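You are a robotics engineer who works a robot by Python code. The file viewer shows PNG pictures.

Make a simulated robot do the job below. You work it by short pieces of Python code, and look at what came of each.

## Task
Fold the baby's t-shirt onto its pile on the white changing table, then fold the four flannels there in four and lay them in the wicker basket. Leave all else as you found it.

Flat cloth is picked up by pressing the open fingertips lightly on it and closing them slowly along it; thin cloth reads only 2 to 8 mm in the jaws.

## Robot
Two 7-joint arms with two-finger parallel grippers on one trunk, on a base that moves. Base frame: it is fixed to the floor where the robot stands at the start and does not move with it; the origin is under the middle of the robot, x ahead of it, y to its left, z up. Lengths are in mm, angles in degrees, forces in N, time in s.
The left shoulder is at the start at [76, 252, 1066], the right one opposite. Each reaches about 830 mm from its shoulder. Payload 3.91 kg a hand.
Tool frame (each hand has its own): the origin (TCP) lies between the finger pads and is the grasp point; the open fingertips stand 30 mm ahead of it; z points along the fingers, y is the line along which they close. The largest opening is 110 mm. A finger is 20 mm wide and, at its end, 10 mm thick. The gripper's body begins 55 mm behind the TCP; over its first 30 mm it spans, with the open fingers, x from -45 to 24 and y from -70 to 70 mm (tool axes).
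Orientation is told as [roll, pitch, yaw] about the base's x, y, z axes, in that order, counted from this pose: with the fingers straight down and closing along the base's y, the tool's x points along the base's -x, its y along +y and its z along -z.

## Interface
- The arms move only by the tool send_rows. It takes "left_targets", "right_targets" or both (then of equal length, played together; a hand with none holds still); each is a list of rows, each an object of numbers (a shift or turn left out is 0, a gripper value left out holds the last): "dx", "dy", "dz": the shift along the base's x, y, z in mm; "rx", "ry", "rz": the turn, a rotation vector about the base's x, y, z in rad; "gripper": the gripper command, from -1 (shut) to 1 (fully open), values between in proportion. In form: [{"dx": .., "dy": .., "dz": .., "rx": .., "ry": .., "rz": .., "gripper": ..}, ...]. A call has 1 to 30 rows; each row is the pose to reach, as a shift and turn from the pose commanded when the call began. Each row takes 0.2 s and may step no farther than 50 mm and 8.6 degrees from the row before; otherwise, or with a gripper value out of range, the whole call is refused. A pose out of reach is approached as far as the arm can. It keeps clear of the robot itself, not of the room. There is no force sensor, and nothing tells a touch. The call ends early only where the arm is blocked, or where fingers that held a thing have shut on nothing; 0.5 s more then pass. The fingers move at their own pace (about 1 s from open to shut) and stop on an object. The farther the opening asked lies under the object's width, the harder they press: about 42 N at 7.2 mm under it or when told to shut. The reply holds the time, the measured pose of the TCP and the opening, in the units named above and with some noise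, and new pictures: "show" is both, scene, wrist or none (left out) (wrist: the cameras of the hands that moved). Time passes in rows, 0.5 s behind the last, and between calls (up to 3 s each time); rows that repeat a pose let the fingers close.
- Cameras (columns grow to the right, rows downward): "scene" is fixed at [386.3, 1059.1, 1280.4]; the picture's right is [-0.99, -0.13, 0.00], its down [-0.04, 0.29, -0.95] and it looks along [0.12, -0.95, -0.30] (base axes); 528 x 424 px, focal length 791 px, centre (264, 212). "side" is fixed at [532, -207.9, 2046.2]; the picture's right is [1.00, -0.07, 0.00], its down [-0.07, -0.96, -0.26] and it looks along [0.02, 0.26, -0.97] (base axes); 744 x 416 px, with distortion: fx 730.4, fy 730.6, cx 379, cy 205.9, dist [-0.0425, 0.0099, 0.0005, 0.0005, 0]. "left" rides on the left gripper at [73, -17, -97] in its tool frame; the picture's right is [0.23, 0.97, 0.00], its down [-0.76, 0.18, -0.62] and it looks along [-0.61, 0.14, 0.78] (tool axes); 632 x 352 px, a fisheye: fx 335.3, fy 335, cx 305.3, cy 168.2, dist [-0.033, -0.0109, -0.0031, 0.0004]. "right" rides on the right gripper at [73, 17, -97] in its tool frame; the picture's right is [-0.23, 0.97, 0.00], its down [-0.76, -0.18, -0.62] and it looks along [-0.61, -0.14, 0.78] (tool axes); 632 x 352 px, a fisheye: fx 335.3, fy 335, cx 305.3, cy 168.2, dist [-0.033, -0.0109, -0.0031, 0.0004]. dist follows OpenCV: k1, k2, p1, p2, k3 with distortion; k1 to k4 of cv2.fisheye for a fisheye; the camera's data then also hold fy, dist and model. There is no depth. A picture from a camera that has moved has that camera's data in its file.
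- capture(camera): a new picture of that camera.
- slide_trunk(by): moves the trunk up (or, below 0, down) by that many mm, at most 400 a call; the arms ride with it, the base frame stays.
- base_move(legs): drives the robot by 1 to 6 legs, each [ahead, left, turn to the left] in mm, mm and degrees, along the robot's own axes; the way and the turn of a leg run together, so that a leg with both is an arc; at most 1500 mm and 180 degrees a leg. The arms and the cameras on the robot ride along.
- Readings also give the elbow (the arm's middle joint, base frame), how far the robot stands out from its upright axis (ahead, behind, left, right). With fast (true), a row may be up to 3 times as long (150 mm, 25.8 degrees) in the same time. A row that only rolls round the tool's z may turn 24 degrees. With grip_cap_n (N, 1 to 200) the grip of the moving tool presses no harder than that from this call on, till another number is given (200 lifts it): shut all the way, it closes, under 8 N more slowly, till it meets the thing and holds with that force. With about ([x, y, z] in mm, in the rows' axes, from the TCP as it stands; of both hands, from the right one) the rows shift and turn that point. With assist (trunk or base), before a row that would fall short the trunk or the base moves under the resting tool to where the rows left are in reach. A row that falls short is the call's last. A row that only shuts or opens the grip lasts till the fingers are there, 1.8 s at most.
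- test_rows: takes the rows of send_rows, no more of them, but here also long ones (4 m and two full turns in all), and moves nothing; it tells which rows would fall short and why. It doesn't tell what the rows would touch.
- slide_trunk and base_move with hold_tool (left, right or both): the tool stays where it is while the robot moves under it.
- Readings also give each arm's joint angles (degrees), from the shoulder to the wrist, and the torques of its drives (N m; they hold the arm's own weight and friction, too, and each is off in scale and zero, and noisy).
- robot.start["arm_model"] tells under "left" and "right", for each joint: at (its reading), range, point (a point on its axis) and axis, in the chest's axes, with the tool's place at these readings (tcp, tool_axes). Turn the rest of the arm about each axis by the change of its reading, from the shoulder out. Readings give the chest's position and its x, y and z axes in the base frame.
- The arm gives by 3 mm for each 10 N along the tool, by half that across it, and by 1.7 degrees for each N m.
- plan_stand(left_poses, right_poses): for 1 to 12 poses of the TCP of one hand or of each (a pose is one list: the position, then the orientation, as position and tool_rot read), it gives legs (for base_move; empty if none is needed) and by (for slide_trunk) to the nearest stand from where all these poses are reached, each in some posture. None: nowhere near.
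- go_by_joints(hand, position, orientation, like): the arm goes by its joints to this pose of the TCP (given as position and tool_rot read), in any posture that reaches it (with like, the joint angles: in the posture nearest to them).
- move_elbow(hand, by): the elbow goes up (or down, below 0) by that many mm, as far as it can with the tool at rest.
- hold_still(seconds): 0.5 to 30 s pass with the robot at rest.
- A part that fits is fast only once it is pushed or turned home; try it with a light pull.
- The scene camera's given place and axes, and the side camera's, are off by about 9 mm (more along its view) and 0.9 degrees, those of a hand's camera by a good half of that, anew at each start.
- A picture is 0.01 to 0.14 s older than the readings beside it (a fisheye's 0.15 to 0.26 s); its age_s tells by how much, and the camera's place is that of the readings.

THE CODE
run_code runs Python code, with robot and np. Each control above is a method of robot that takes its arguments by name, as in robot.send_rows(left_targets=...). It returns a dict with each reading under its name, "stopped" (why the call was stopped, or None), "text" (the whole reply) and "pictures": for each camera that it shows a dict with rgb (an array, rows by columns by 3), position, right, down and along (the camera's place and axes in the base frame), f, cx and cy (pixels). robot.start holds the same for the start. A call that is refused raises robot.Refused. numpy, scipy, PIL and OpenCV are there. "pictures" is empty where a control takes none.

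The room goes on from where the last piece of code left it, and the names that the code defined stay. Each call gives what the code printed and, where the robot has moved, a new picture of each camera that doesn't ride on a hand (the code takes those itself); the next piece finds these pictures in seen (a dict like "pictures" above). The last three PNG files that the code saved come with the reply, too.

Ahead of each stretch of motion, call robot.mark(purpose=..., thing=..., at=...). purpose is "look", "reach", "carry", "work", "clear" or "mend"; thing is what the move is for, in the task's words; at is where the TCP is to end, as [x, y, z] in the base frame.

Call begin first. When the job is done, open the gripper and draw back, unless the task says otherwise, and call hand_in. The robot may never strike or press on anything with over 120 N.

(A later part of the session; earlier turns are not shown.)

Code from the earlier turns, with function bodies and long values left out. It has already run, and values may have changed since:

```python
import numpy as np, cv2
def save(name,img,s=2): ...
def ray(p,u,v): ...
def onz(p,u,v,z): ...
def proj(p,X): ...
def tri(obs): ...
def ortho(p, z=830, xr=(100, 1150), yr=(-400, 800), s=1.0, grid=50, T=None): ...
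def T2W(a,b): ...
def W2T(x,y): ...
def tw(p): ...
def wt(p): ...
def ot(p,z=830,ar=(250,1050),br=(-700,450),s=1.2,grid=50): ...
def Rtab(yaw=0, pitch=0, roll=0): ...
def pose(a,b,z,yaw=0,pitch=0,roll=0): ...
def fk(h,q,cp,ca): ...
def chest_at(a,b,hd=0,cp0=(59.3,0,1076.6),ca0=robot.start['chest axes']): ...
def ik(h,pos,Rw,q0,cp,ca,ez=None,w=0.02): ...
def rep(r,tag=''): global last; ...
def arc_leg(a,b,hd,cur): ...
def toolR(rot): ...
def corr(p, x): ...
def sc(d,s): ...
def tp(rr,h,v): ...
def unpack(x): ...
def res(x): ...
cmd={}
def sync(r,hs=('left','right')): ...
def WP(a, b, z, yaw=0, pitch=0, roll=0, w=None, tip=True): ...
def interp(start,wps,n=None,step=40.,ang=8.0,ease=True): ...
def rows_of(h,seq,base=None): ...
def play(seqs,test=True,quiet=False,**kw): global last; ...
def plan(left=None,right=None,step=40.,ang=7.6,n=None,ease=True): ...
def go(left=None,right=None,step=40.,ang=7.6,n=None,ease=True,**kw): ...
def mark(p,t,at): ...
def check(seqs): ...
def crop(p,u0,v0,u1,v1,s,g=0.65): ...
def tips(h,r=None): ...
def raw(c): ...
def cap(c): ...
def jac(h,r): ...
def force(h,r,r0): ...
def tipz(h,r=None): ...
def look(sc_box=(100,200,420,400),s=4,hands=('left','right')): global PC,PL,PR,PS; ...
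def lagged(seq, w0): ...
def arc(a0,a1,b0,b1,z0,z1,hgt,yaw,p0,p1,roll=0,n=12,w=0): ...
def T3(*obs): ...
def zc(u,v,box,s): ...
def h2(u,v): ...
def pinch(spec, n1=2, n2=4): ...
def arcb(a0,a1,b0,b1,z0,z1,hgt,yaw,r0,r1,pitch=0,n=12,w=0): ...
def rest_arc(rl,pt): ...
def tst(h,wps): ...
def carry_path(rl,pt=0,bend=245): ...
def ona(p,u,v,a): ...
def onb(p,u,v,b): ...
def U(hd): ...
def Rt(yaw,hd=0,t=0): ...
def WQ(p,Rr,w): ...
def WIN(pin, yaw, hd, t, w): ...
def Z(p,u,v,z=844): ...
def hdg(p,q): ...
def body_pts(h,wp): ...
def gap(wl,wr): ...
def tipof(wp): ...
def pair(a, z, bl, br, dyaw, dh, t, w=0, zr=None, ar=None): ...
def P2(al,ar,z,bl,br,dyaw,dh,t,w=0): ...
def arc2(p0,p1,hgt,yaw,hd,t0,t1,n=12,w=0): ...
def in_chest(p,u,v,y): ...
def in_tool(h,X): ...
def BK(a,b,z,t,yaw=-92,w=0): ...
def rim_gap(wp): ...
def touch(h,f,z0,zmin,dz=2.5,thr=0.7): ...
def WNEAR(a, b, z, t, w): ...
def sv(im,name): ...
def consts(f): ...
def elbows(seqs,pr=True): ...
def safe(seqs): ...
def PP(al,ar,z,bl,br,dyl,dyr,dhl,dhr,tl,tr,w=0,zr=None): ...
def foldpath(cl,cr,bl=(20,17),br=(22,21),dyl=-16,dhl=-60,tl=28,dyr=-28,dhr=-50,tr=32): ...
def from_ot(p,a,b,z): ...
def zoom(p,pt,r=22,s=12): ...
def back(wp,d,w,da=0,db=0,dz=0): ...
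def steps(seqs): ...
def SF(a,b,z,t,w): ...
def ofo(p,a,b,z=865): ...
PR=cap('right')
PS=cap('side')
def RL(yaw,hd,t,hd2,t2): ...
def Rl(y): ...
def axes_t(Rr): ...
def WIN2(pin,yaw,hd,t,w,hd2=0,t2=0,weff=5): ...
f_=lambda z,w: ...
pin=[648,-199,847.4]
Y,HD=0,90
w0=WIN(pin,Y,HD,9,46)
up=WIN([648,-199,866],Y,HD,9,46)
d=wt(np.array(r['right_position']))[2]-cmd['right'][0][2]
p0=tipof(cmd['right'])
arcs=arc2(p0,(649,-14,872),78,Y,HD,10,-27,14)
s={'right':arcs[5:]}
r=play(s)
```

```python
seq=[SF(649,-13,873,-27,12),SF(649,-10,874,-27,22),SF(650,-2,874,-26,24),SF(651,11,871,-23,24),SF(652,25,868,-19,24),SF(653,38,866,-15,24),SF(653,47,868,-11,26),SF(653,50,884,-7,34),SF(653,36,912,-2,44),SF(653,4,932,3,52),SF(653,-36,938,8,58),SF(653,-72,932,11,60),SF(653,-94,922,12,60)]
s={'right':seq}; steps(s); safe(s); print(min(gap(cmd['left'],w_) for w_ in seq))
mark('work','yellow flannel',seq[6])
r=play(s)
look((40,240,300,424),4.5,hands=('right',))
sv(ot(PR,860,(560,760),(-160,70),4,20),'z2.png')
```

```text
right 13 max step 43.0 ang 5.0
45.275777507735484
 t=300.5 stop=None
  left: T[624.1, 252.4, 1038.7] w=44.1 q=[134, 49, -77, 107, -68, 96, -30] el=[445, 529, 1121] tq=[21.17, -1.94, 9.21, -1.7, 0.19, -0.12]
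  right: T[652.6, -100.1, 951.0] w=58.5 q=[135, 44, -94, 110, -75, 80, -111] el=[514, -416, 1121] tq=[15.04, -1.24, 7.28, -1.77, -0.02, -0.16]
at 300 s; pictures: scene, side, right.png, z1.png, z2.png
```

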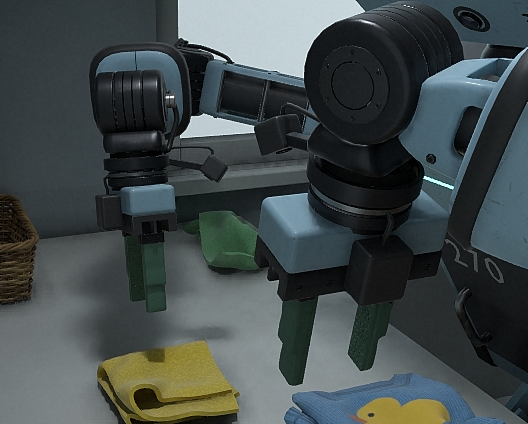

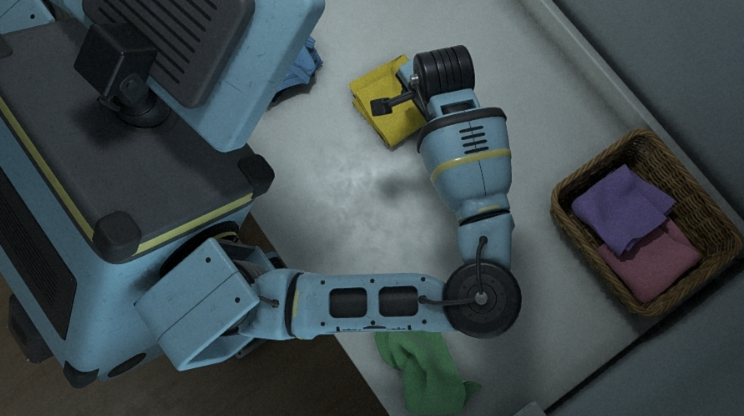

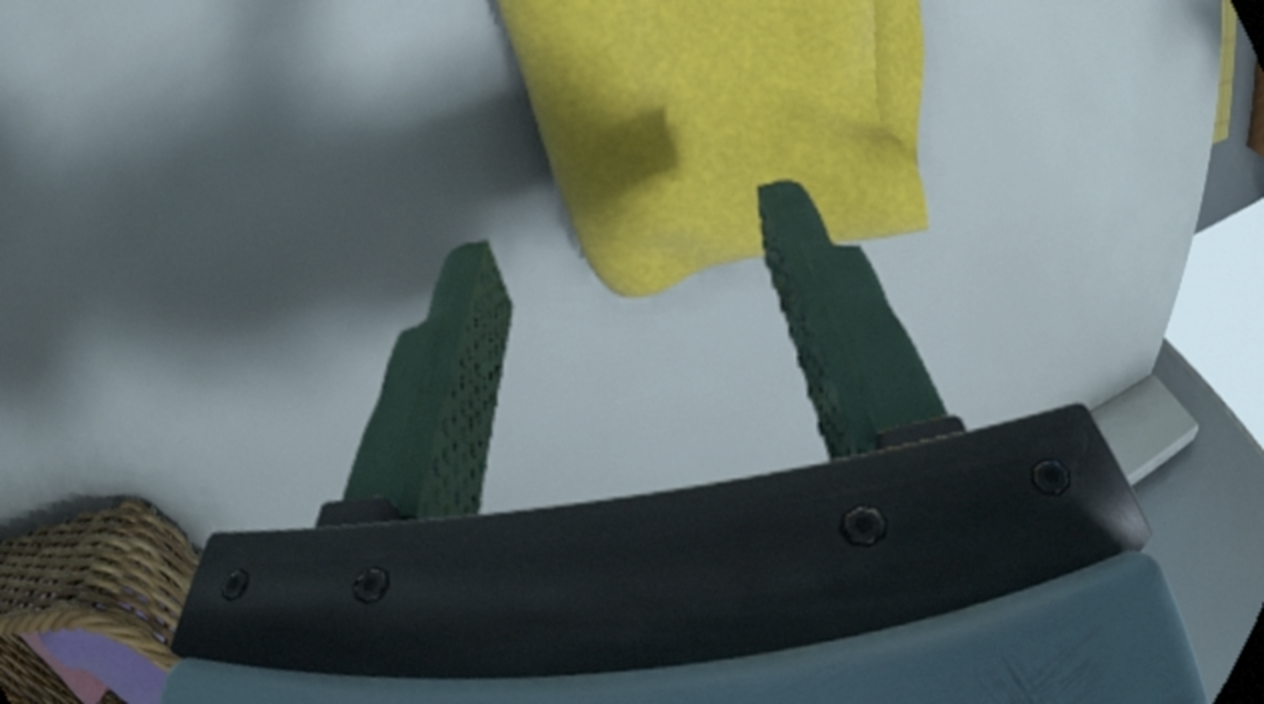

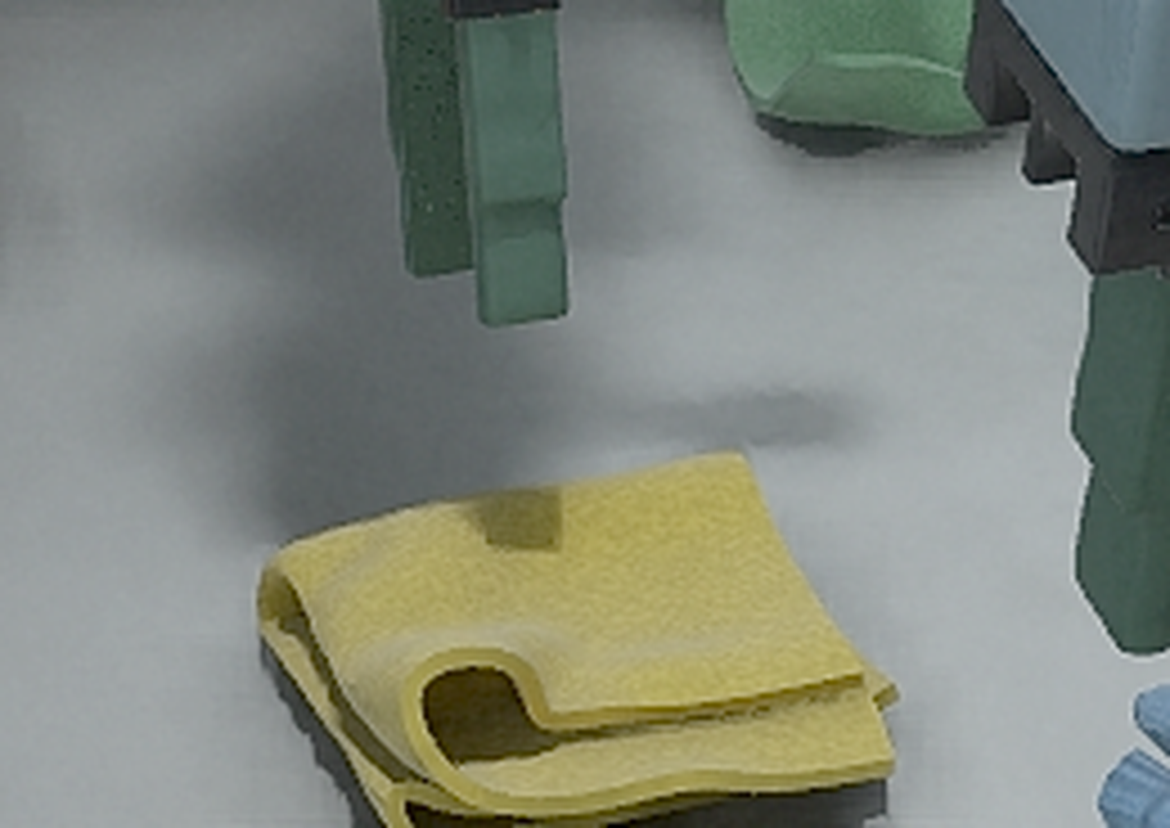

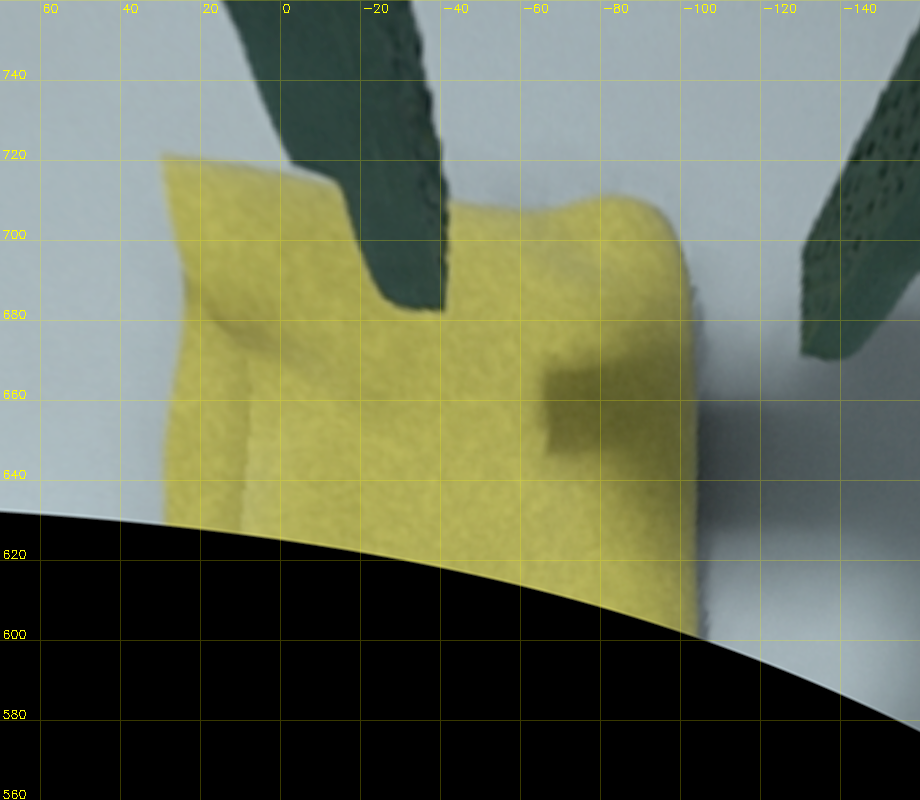

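```python
Y,HD=-1,89
pin=[648,-57,855.6]
w0=WIN(pin,Y,HD,13,60); up=WIN([648,-57,884],Y,HD,13,60)
mark('reach','yellow flannel',w0)
r=play({'right':interp(cmd['right'],[up],2,ease=False)+interp(up,[w0],3)})
d=wt(np.array(r['right_position']))[2]-cmd['right'][0][2]; print('deflection',d)
if d<3.5:
    pin=[648,-57,855.2 if d<1.2 else 855.6]
    seq=[WIN(pin,Y,HD,t,w) for w,t in [(56,12.8),(50,14),(43,15.8),(36,18.3),(29,21.8),(22,26),(16,29),(16,30)]]
    seq[-1][2]=0.
    s={'right':lagged(seq,60)}; steps(s); safe(s)
    r=play(s)
look((40,240,300,424),4.5,hands=('right',))
```

```text
t=302.0 stop=None
  left: T[624.1, 252.3, 1039.0] w=44.1 q=[134, 49, -77, 107, -68, 96, -30] el=[445, 529, 1121] tq=[20.27, -0.89, 9.3, -1.57, 0.1, -0.15]
  right: T[647.4, -93.1, 878.6] w=58.5 q=[128, 44, -98, 113, -83, 73, -109] el=[519, -416, 1089] tq=[14.73, -0.01, 7.26, -0.08, 0.09, -0.31]
deflection 0.5174296867588737
right 9 max step 2.7 ang 4.2
 t=304.5 stop=None
  left: T[623.7, 252.4, 1039.1] w=44.1 q=[134, 49, -77, 107, -68, 96, -30] el=[445, 529, 1121] tq=[20.49, -1.3, 9.02, -1.55, 0.07, -0.19]
  right: T[647.6, -78.2, 880.9] w=9.5 q=[121, 51, -92, 114, -80, 60, -116] el=[497, -444, 1060] tq=[11.1, 0.29, 4.48, 0.16, -0.09, 0.16]
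at 305 s; pictures: scene, side, right.png, z1.png
```

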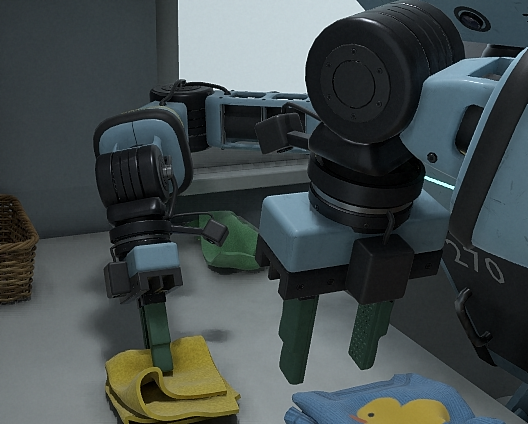

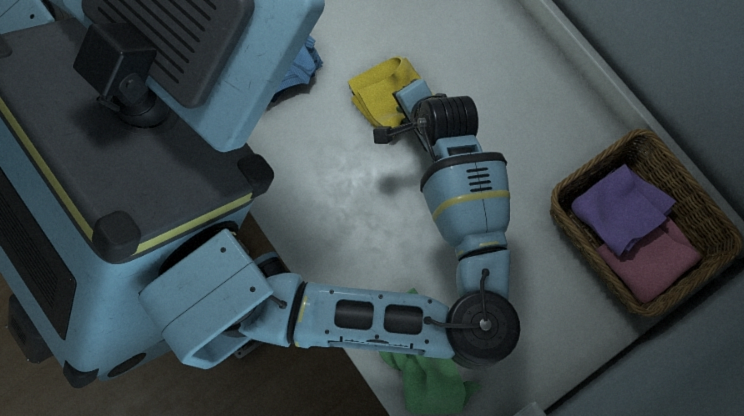

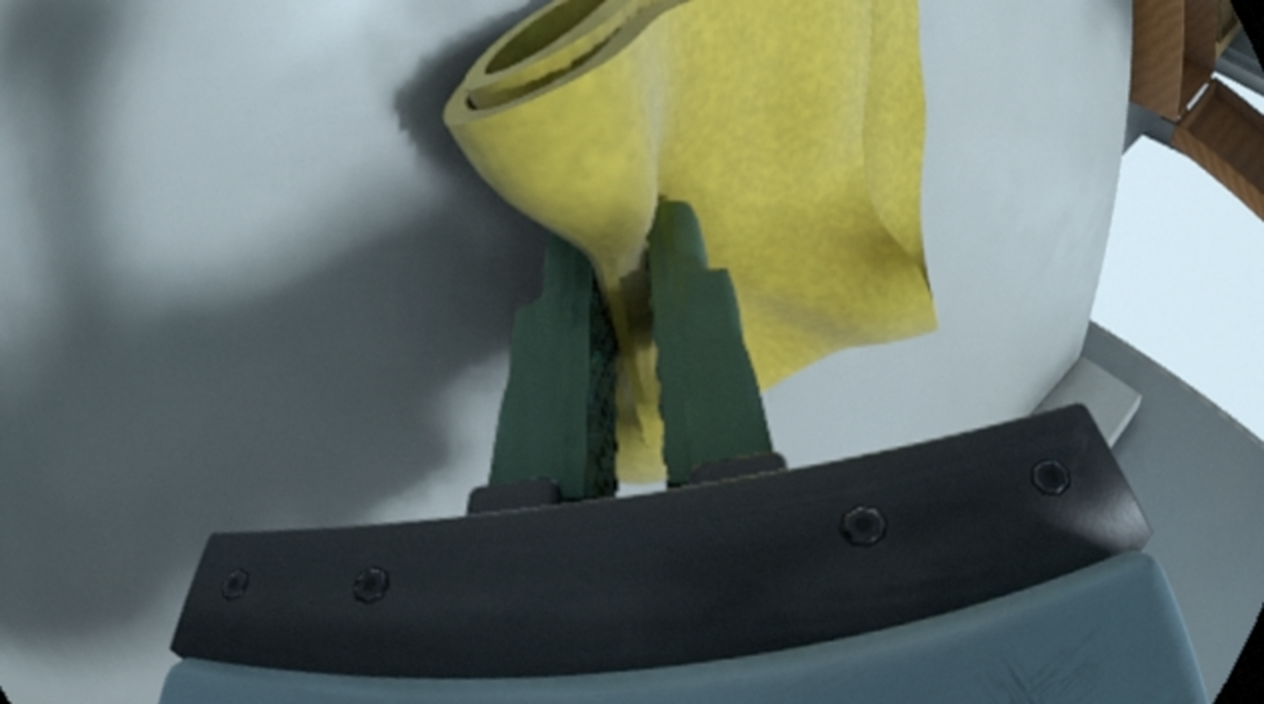

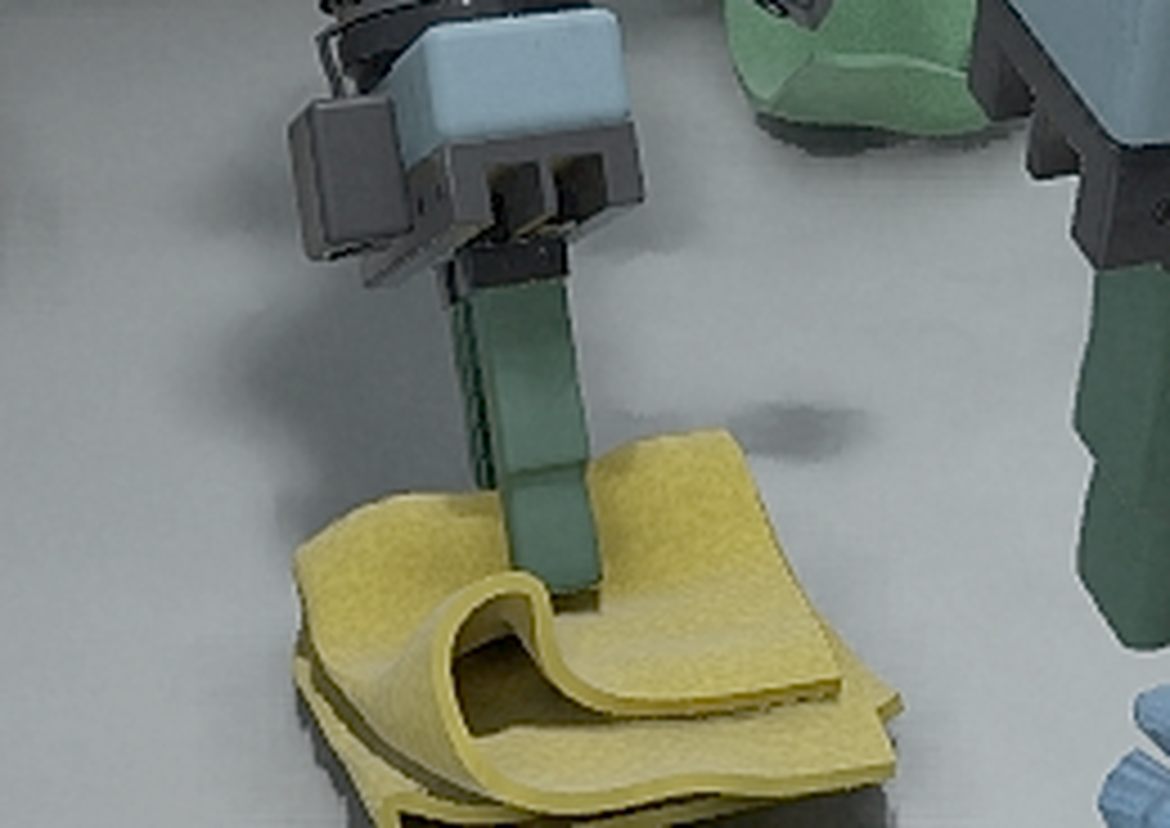

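```python
B=-502
carry=[WQ((648,-50,890),Rt(-1,89,30),0),WQ((654,-45,950),Rt(-5,85,31),0),WQ((690,-160,1030),Rt(-30,60,31),0),WQ((780,-360,1062),Rt(-68,22,32),0),BK(868,B+8,1048,34),BK(886,B,1005,37)]
lay=[BK(888,B,980,39),BK(884,B,950,43),BK(864,B,936,40),BK(840,B,924,32),BK(819,B,910,24),BK(805,B,896,18)]
s=plan(right=carry,step=34,ang=7); steps(s); safe(s); elbows({'right':s['right'][-3:]+lay})
print([rim_gap(w_) for w_ in carry[-2:]+lay]); tst('right',carry+lay)
mark('carry','yellow flannel',lay[-1])
r=play(s)
look((0,100,200,320),4,hands=('right',))
sv(crop(PS,540,110,744,330,4),'z1.png')
```

```text
right 20 max step 41.4 ang 6.6
right (449,-477,1132) (454,-475,1126) (453,-479,1113) (445,-487,1101) (426,-501,1086) (414,-508,1083) (415,-507,1086) (421,-503,1088) (428,-499,1088)
[131, 86, 66, 46, 32, 27, 29, 27]
right every row is in reach
 t=309.1 stop=None
  left: T[624.2, 252.3, 1039.1] w=44.1 q=[134, 49, -77, 107, -68, 96, -30] el=[446, 529, 1121] tq=[20.35, -1.07, 9.01, -1.6, 0.07, -0.11]
  right: T[868.2, -501.7, 1029.1] w=8.7 q=[136, 60, -91, 58, -92, 66, -86] el=[455, -479, 1112] tq=[15.77, -3.07, 6.43, 0.5, -0.08, -0.85]
at 310 s; pictures: scene, side, right.png, z1.png
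```

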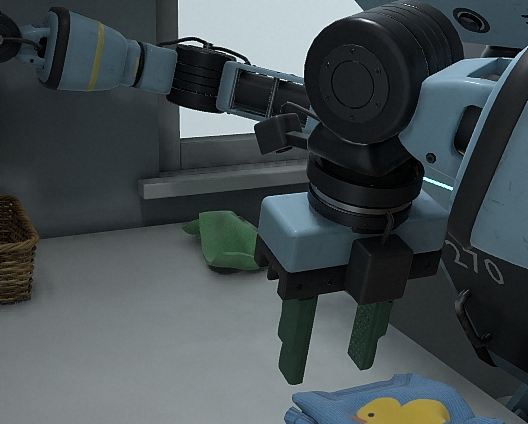

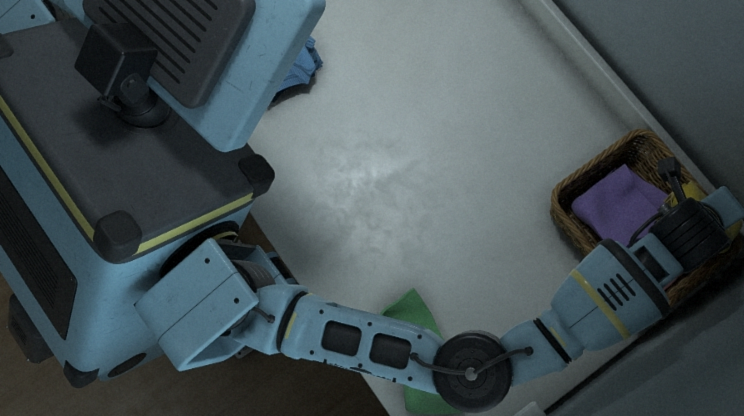

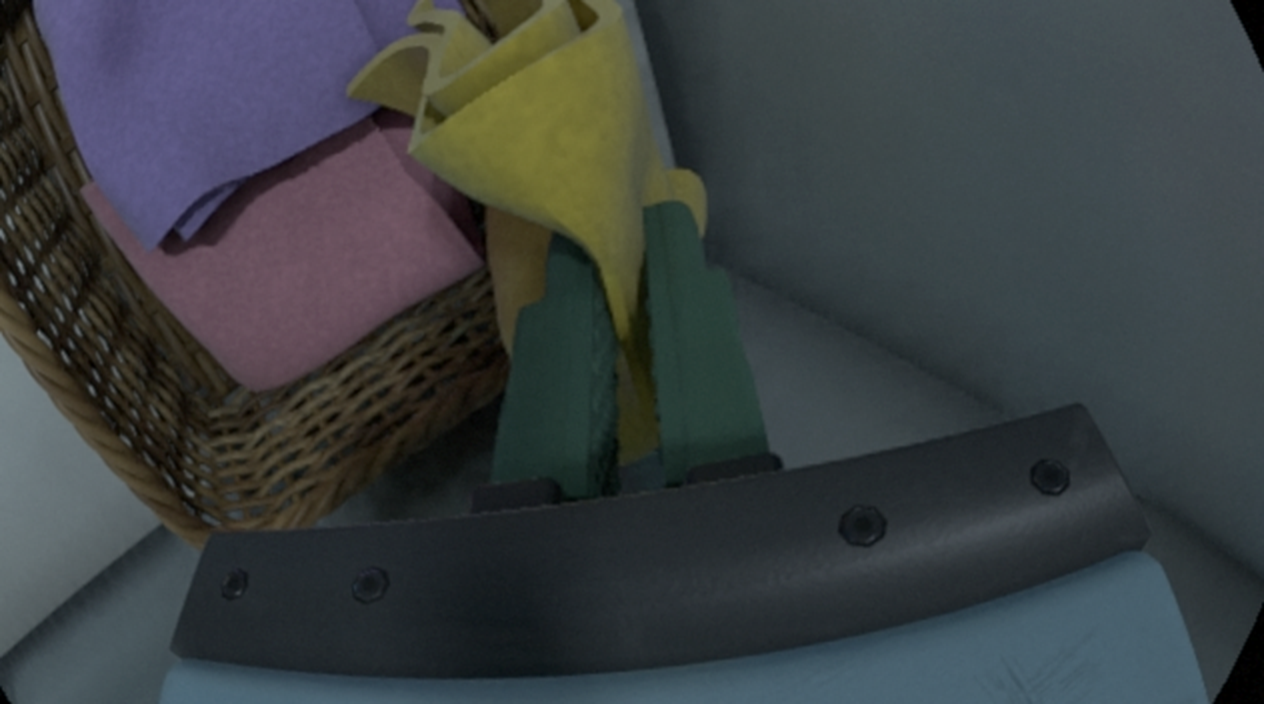

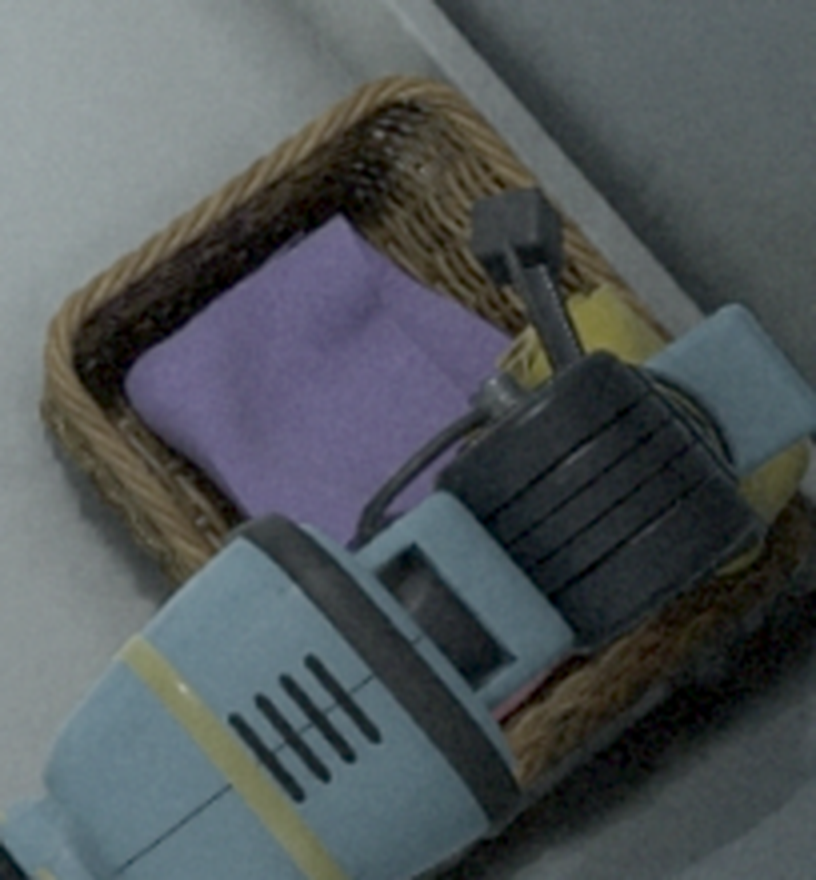

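```python
PR=cap('right'); PS=cap('side')
sv(crop(PR,140,0,380,200,5,0.5),'z1.png')
for u,v in [(350,95),(410,20),(440,35),(412,150),(615,5),(700,185),(490,230),(510,350)]:
    print((u,v),[np.round(Z(PR,u,v,z)).tolist() for z in (920,940,970,1000)])
sb=(540,110,744,330)
for uv in [(805,460),(610,290),(505,355),(735,570)]:
    print(uv,[np.round(wt(onz(PS,*zc(*uv,sb,4),z))).tolist() for z in (920,950,1000)])
```

```text
(350, 95) [[861.0, -461.0, 920.0], [857.0, -457.0, 940.0], [851.0, -451.0, 970.0], [845.0, -446.0, 1000.0]]
(410, 20) [[886.0, -448.0, 920.0], [880.0, -446.0, 940.0], [870.0, -442.0, 970.0], [860.0, -438.0, 1000.0]]
(440, 35) [[893.0, -457.0, 920.0], [886.0, -453.0, 940.0], [875.0, -448.0, 970.0], [864.0, -443.0, 1000.0]]
(412, 150) [[871.0, -486.0, 920.0], [866.0, -480.0, 940.0], [859.0, -470.0, 970.0], [851.0, -460.0, 1000.0]]
(615, 5) [[957.0, -471.0, 920.0], [943.0, -466.0, 940.0], [922.0, -459.0, 970.0], [902.0, -452.0, 1000.0]]
(700, 185) [[975.0, -556.0, 920.0], [959.0, -542.0, 940.0], [935.0, -521.0, 970.0], [912.0, -501.0, 1000.0]]
(490, 230) [[885.0, -524.0, 920.0], [878.0, -514.0, 940.0], [869.0, -498.0, 970.0], [859.0, -483.0, 1000.0]]
(510, 350) [[873.0, -571.0, 920.0], [868.0, -556.0, 940.0], [860.0, -533.0, 970.0], [852.0, -510.0, 1000.0]]
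(805, 460) [[957.0, -555.0, 920.0], [941.0, -552.0, 950.0], [914.0, -548.0, 1000.0]]
(610, 290) [[940.0, -457.0, 920.0], [924.0, -457.0, 950.0], [898.0, -456.0, 1000.0]]
(505, 355) [[887.0, -453.0, 920.0], [873.0, -453.0, 950.0], [849.0, -453.0, 1000.0]]
(735, 570) [[904.0, -572.0, 920.0], [889.0, -569.0, 950.0], [864.0, -564.0, 1000.0]]
at 310 s; pictures: z1.png
```

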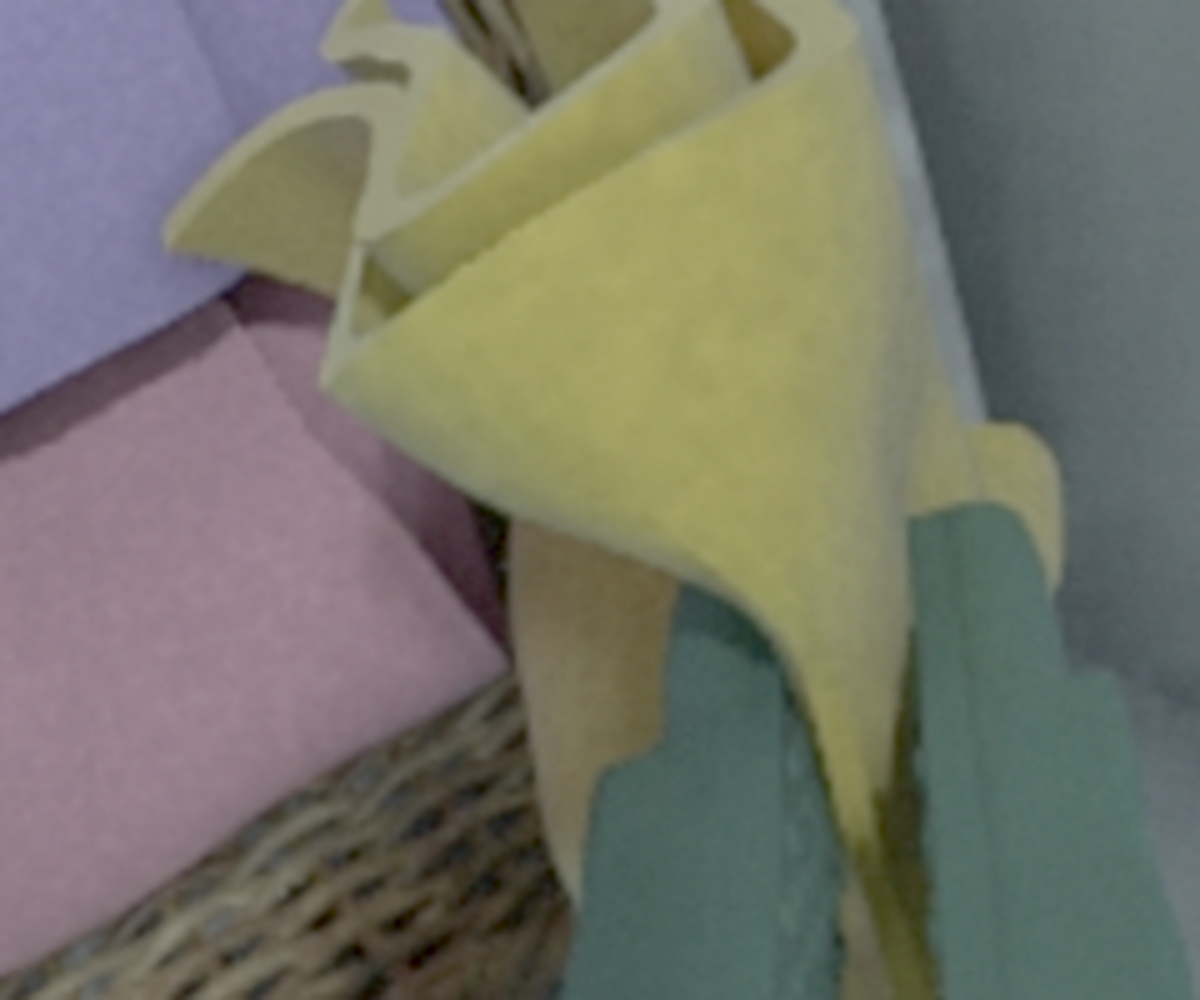

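```python
lay=[BK(900,-495,988,44),BK(897,-495,952,46),BK(868,-497,934,42),BK(838,-499,921,32),BK(816,-501,908,24),BK(799,-501,896,17)]
s=plan(right=lay,step=14,ang=3.5); steps(s); safe(s)
g=[rim_gap(w_) for w_ in s['right']]; print(g); assert min(g)>=8
mark('carry','yellow flannel',lay[-1])
r=play(s)
look((0,100,200,320),4,hands=('right',))
sv(crop(PS,540,110,744,330,4),'z1.png')
```

```text
right 15 max step 16.8 ang 3.6
[76, 66, 58, 49, 41, 39, 35, 27, 24, 24, 25, 26, 28, 30, 30]
 t=313.7 stop=None
  left: T[624.3, 252.4, 1039.0] w=44.1 q=[133, 49, -77, 107, -69, 96, -30] el=[447, 530, 1120] tq=[20.52, -0.66, 9.23, -1.53, 0.04, -0.18]
  right: T[791.0, -500.3, 925.1] w=8.7 q=[131, 66, -96, 70, -90, 76, -82] el=[425, -502, 1088] tq=[13.03, -2.34, 6.1, -0.11, -0.05, 0.25]
at 314 s; pictures: scene, side, right.png, z1.png
```

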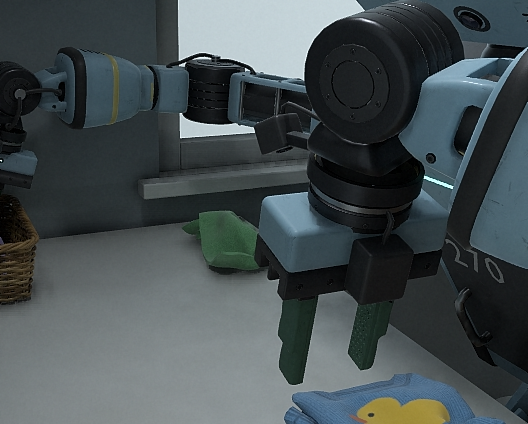

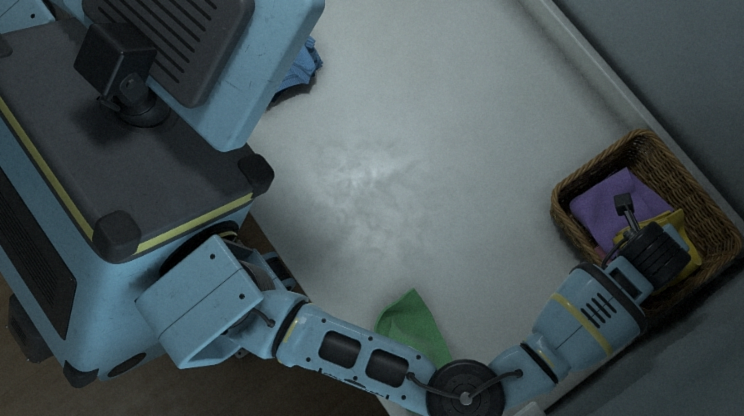

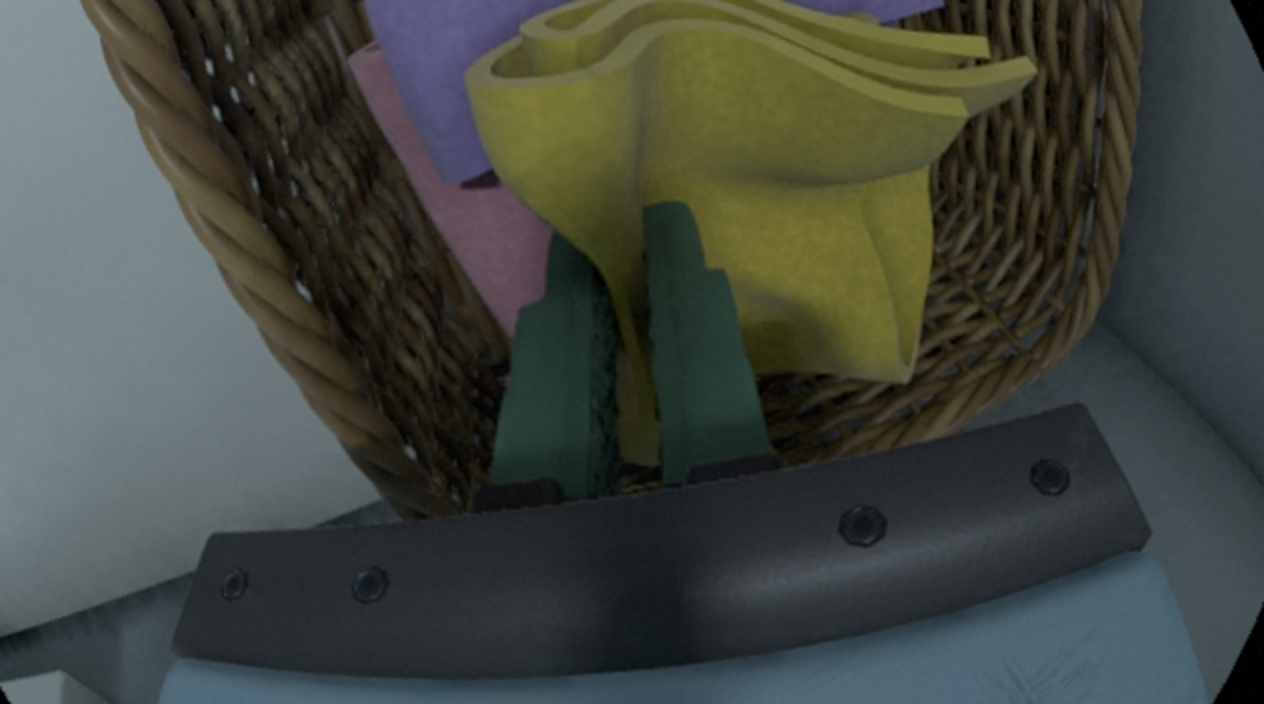

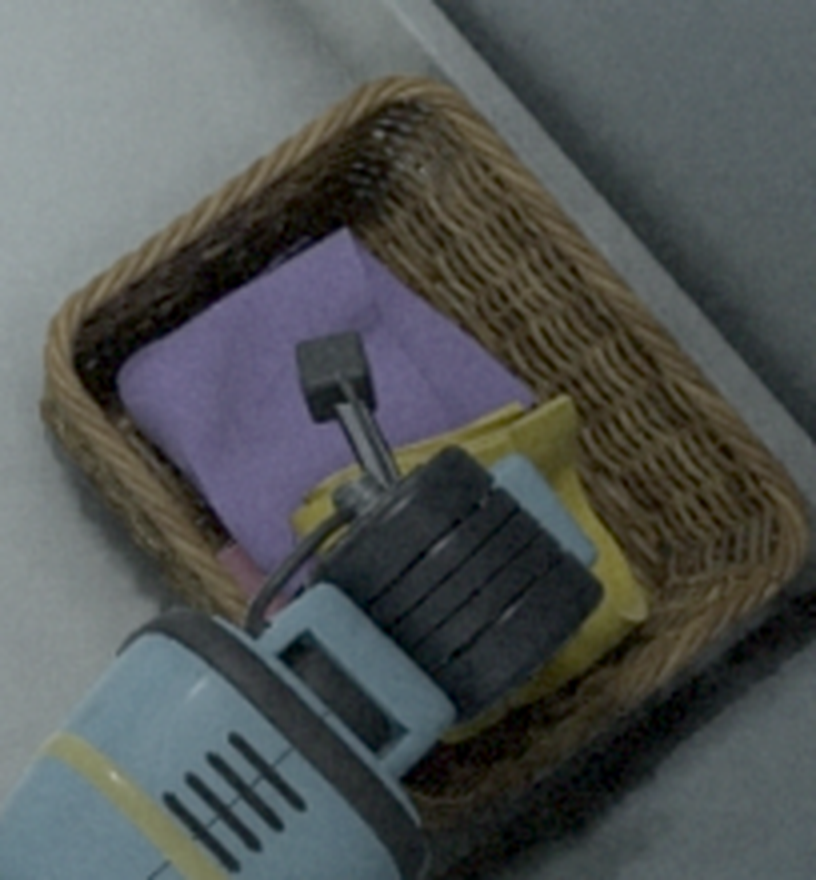

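```python
PR=cap('right'); PS=cap('side')
sv(crop(PR,220,0,540,200,4,0.5),'z1.png')
sv(crop(PS,600,190,720,310,8,0.5),'z2.png')
sb=(540,110,744,330)
print(T3((PR,*h2(1033,65)),(PS,*zc(570,397,sb,4))))
print(T3((PR,*h2(985,42)),(PS,*zc(520,403,sb,4))))
print(T3((PR,*h2(908,380)),(PS,*zc(648,615,sb,4))))
print(T3((PR,*h2(470,78)),(PS,*zc(293,515,sb,4))))
```

```text
[ 898.9 -479.2  919.7] [2.5, 2.5]
[ 898.89607999 -479.16097614  919.68315329]
[ 880.  -469.7  921.1] [2.3, 2.3]
[ 880.02342373 -469.66352511  921.11149119]
[ 866.3 -567.   912.1] [1.1, 1.1]
[ 866.26459757 -566.96024396  912.13736179]
[ 781.2 -452.8  901.6] [1.7, 1.7]
[ 781.18914842 -452.81126945  901.6317398 ]
at 314 s; pictures: z1.png, z2.png
```

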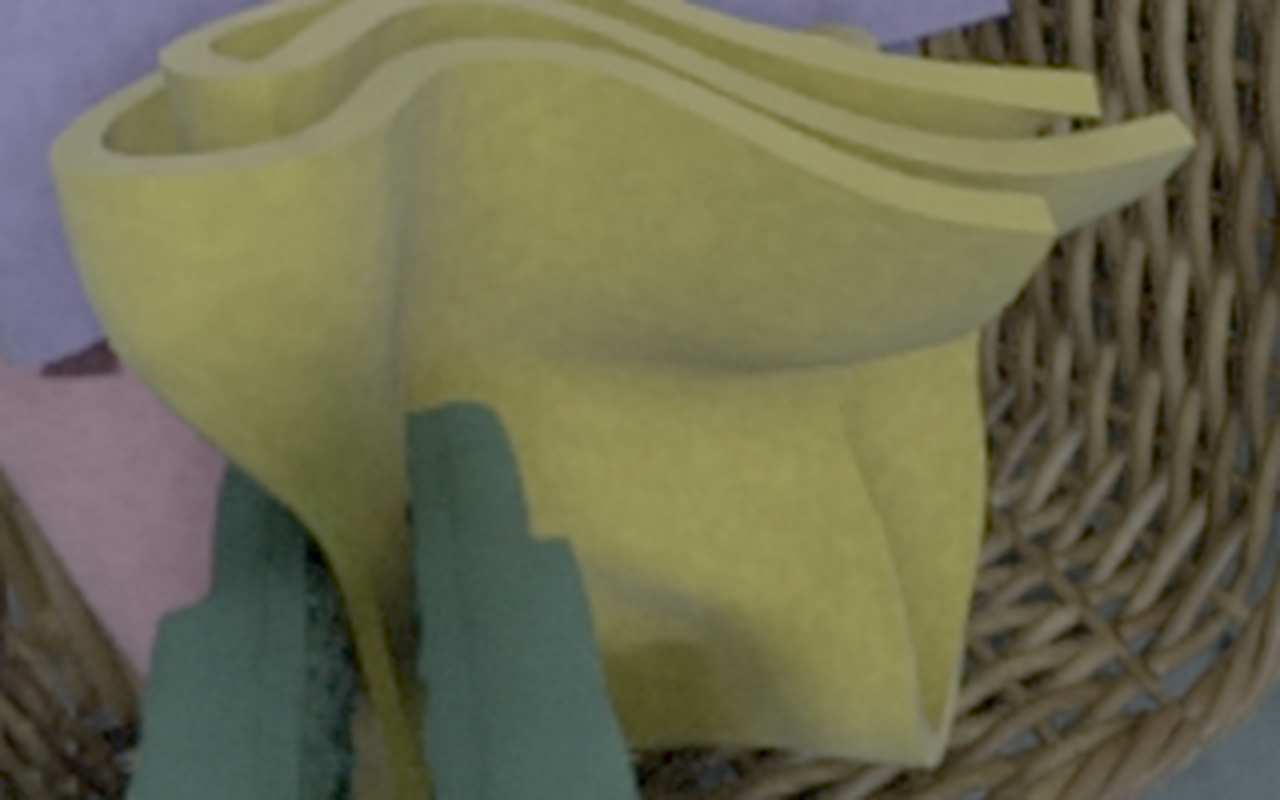

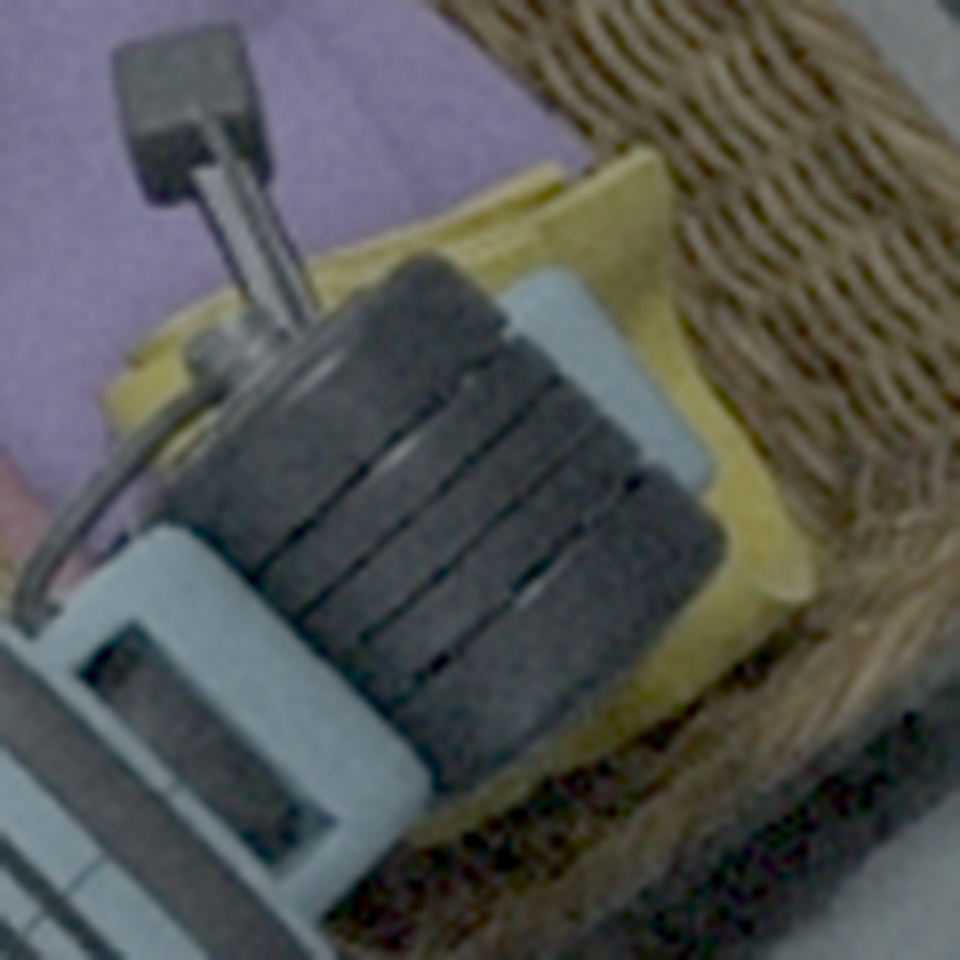

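```python
ims=[cap('right') for _ in range(6)]
av=dict(ims[0]); av['rgb']=np.mean([p['rgb'].astype(float) for p in ims],0).astype(np.uint8)
sv(crop(av,370,0,500,50,10,0.5),'z1.png')
for u,v in [(840,14),(872,20),(878,28)]:
    print((u,v),[np.round(Z(PR,u,v,z)).tolist() for z in (875,885,895,905)])
ims=[cap('side') for _ in range(8)]
avs=dict(ims[0]); avs['rgb']=np.mean([p['rgb'].astype(float) for p in ims],0).astype(np.uint8)
sv(crop(avs,605,195,700,250,12,0.5),'z2.png')
```

```text
(840, 14) [[875.0, -470.0, 875.0], [868.0, -467.0, 885.0], [861.0, -464.0, 895.0], [855.0, -460.0, 905.0]]
(872, 20) [[885.0, -474.0, 875.0], [878.0, -470.0, 885.0], [870.0, -467.0, 895.0], [863.0, -463.0, 905.0]]
(878, 28) [[887.0, -477.0, 875.0], [879.0, -473.0, 885.0], [872.0, -469.0, 895.0], [864.0, -466.0, 905.0]]
at 314 s; pictures: z1.png, z2.png
```

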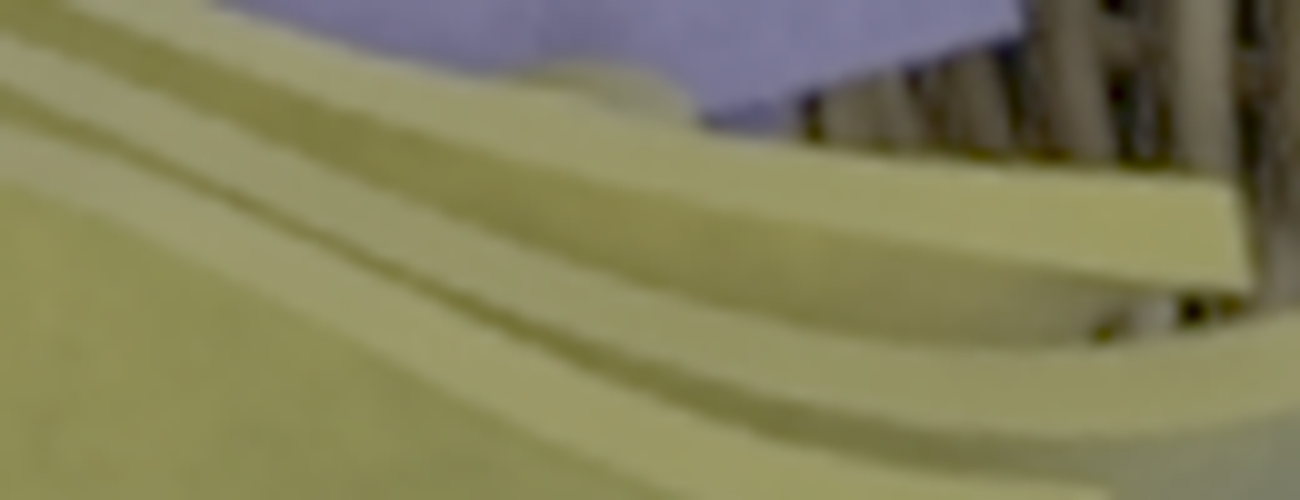

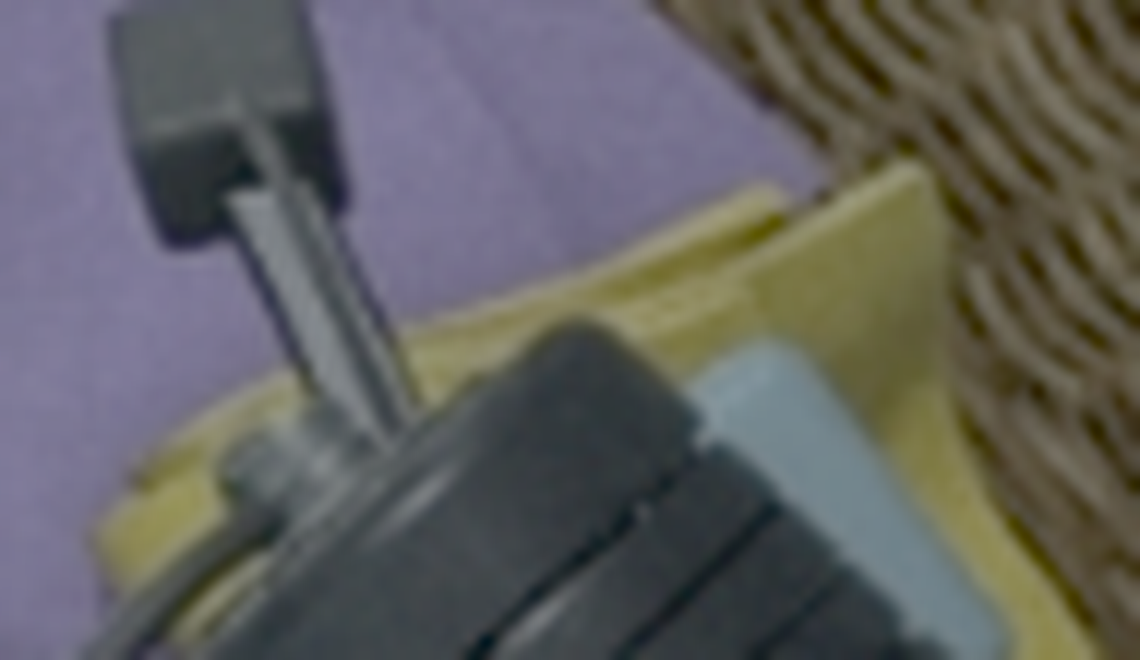

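```python
def BY(a,b,z,t,yaw=-92,w=0): return WQ((a,b,z),Rt(yaw,yaw+90,t),w)
up=[BY(806,-500,918,20),BY(826,-498,962,30),BY(868,-496,1005,41,-97),BY(922,-494,1002,50,-102)]
s=plan(right=up,step=22,ang=4.5); steps(s); safe(s); elbows({'right':s['right'][-2:]})
g=[rim_gap(w_) for w_ in s['right']]; print(g); assert min(g)>=8
mark('mend','yellow flannel',up[-1])
r=play(s)
look((0,100,200,320),4,hands=('right',))
sv(crop(PS,540,110,744,330,4),'z1.png')
```

```text
right 9 max step 23.7 ang 4.6
right (440,-490,1101) (452,-482,1099)
[43, 53, 63, 73, 86, 95, 87, 74, 62]
 t=316.4 stop=None
  left: T[624.1, 252.3, 1039.0] w=44.1 q=[134, 49, -78, 107, -68, 95, -30] el=[444, 530, 1124] tq=[20.56, -1.26, 9.44, -1.59, 0.11, -0.18]
  right: T[899.7, -489.0, 1021.1] w=8.4 q=[134, 60, -94, 67, -108, 52, -62] el=[453, -482, 1103] tq=[15.88, -2.53, 7.18, 0.08, -0.33, -1.0]
at 317 s; pictures: scene, side, right.png, z1.png
```

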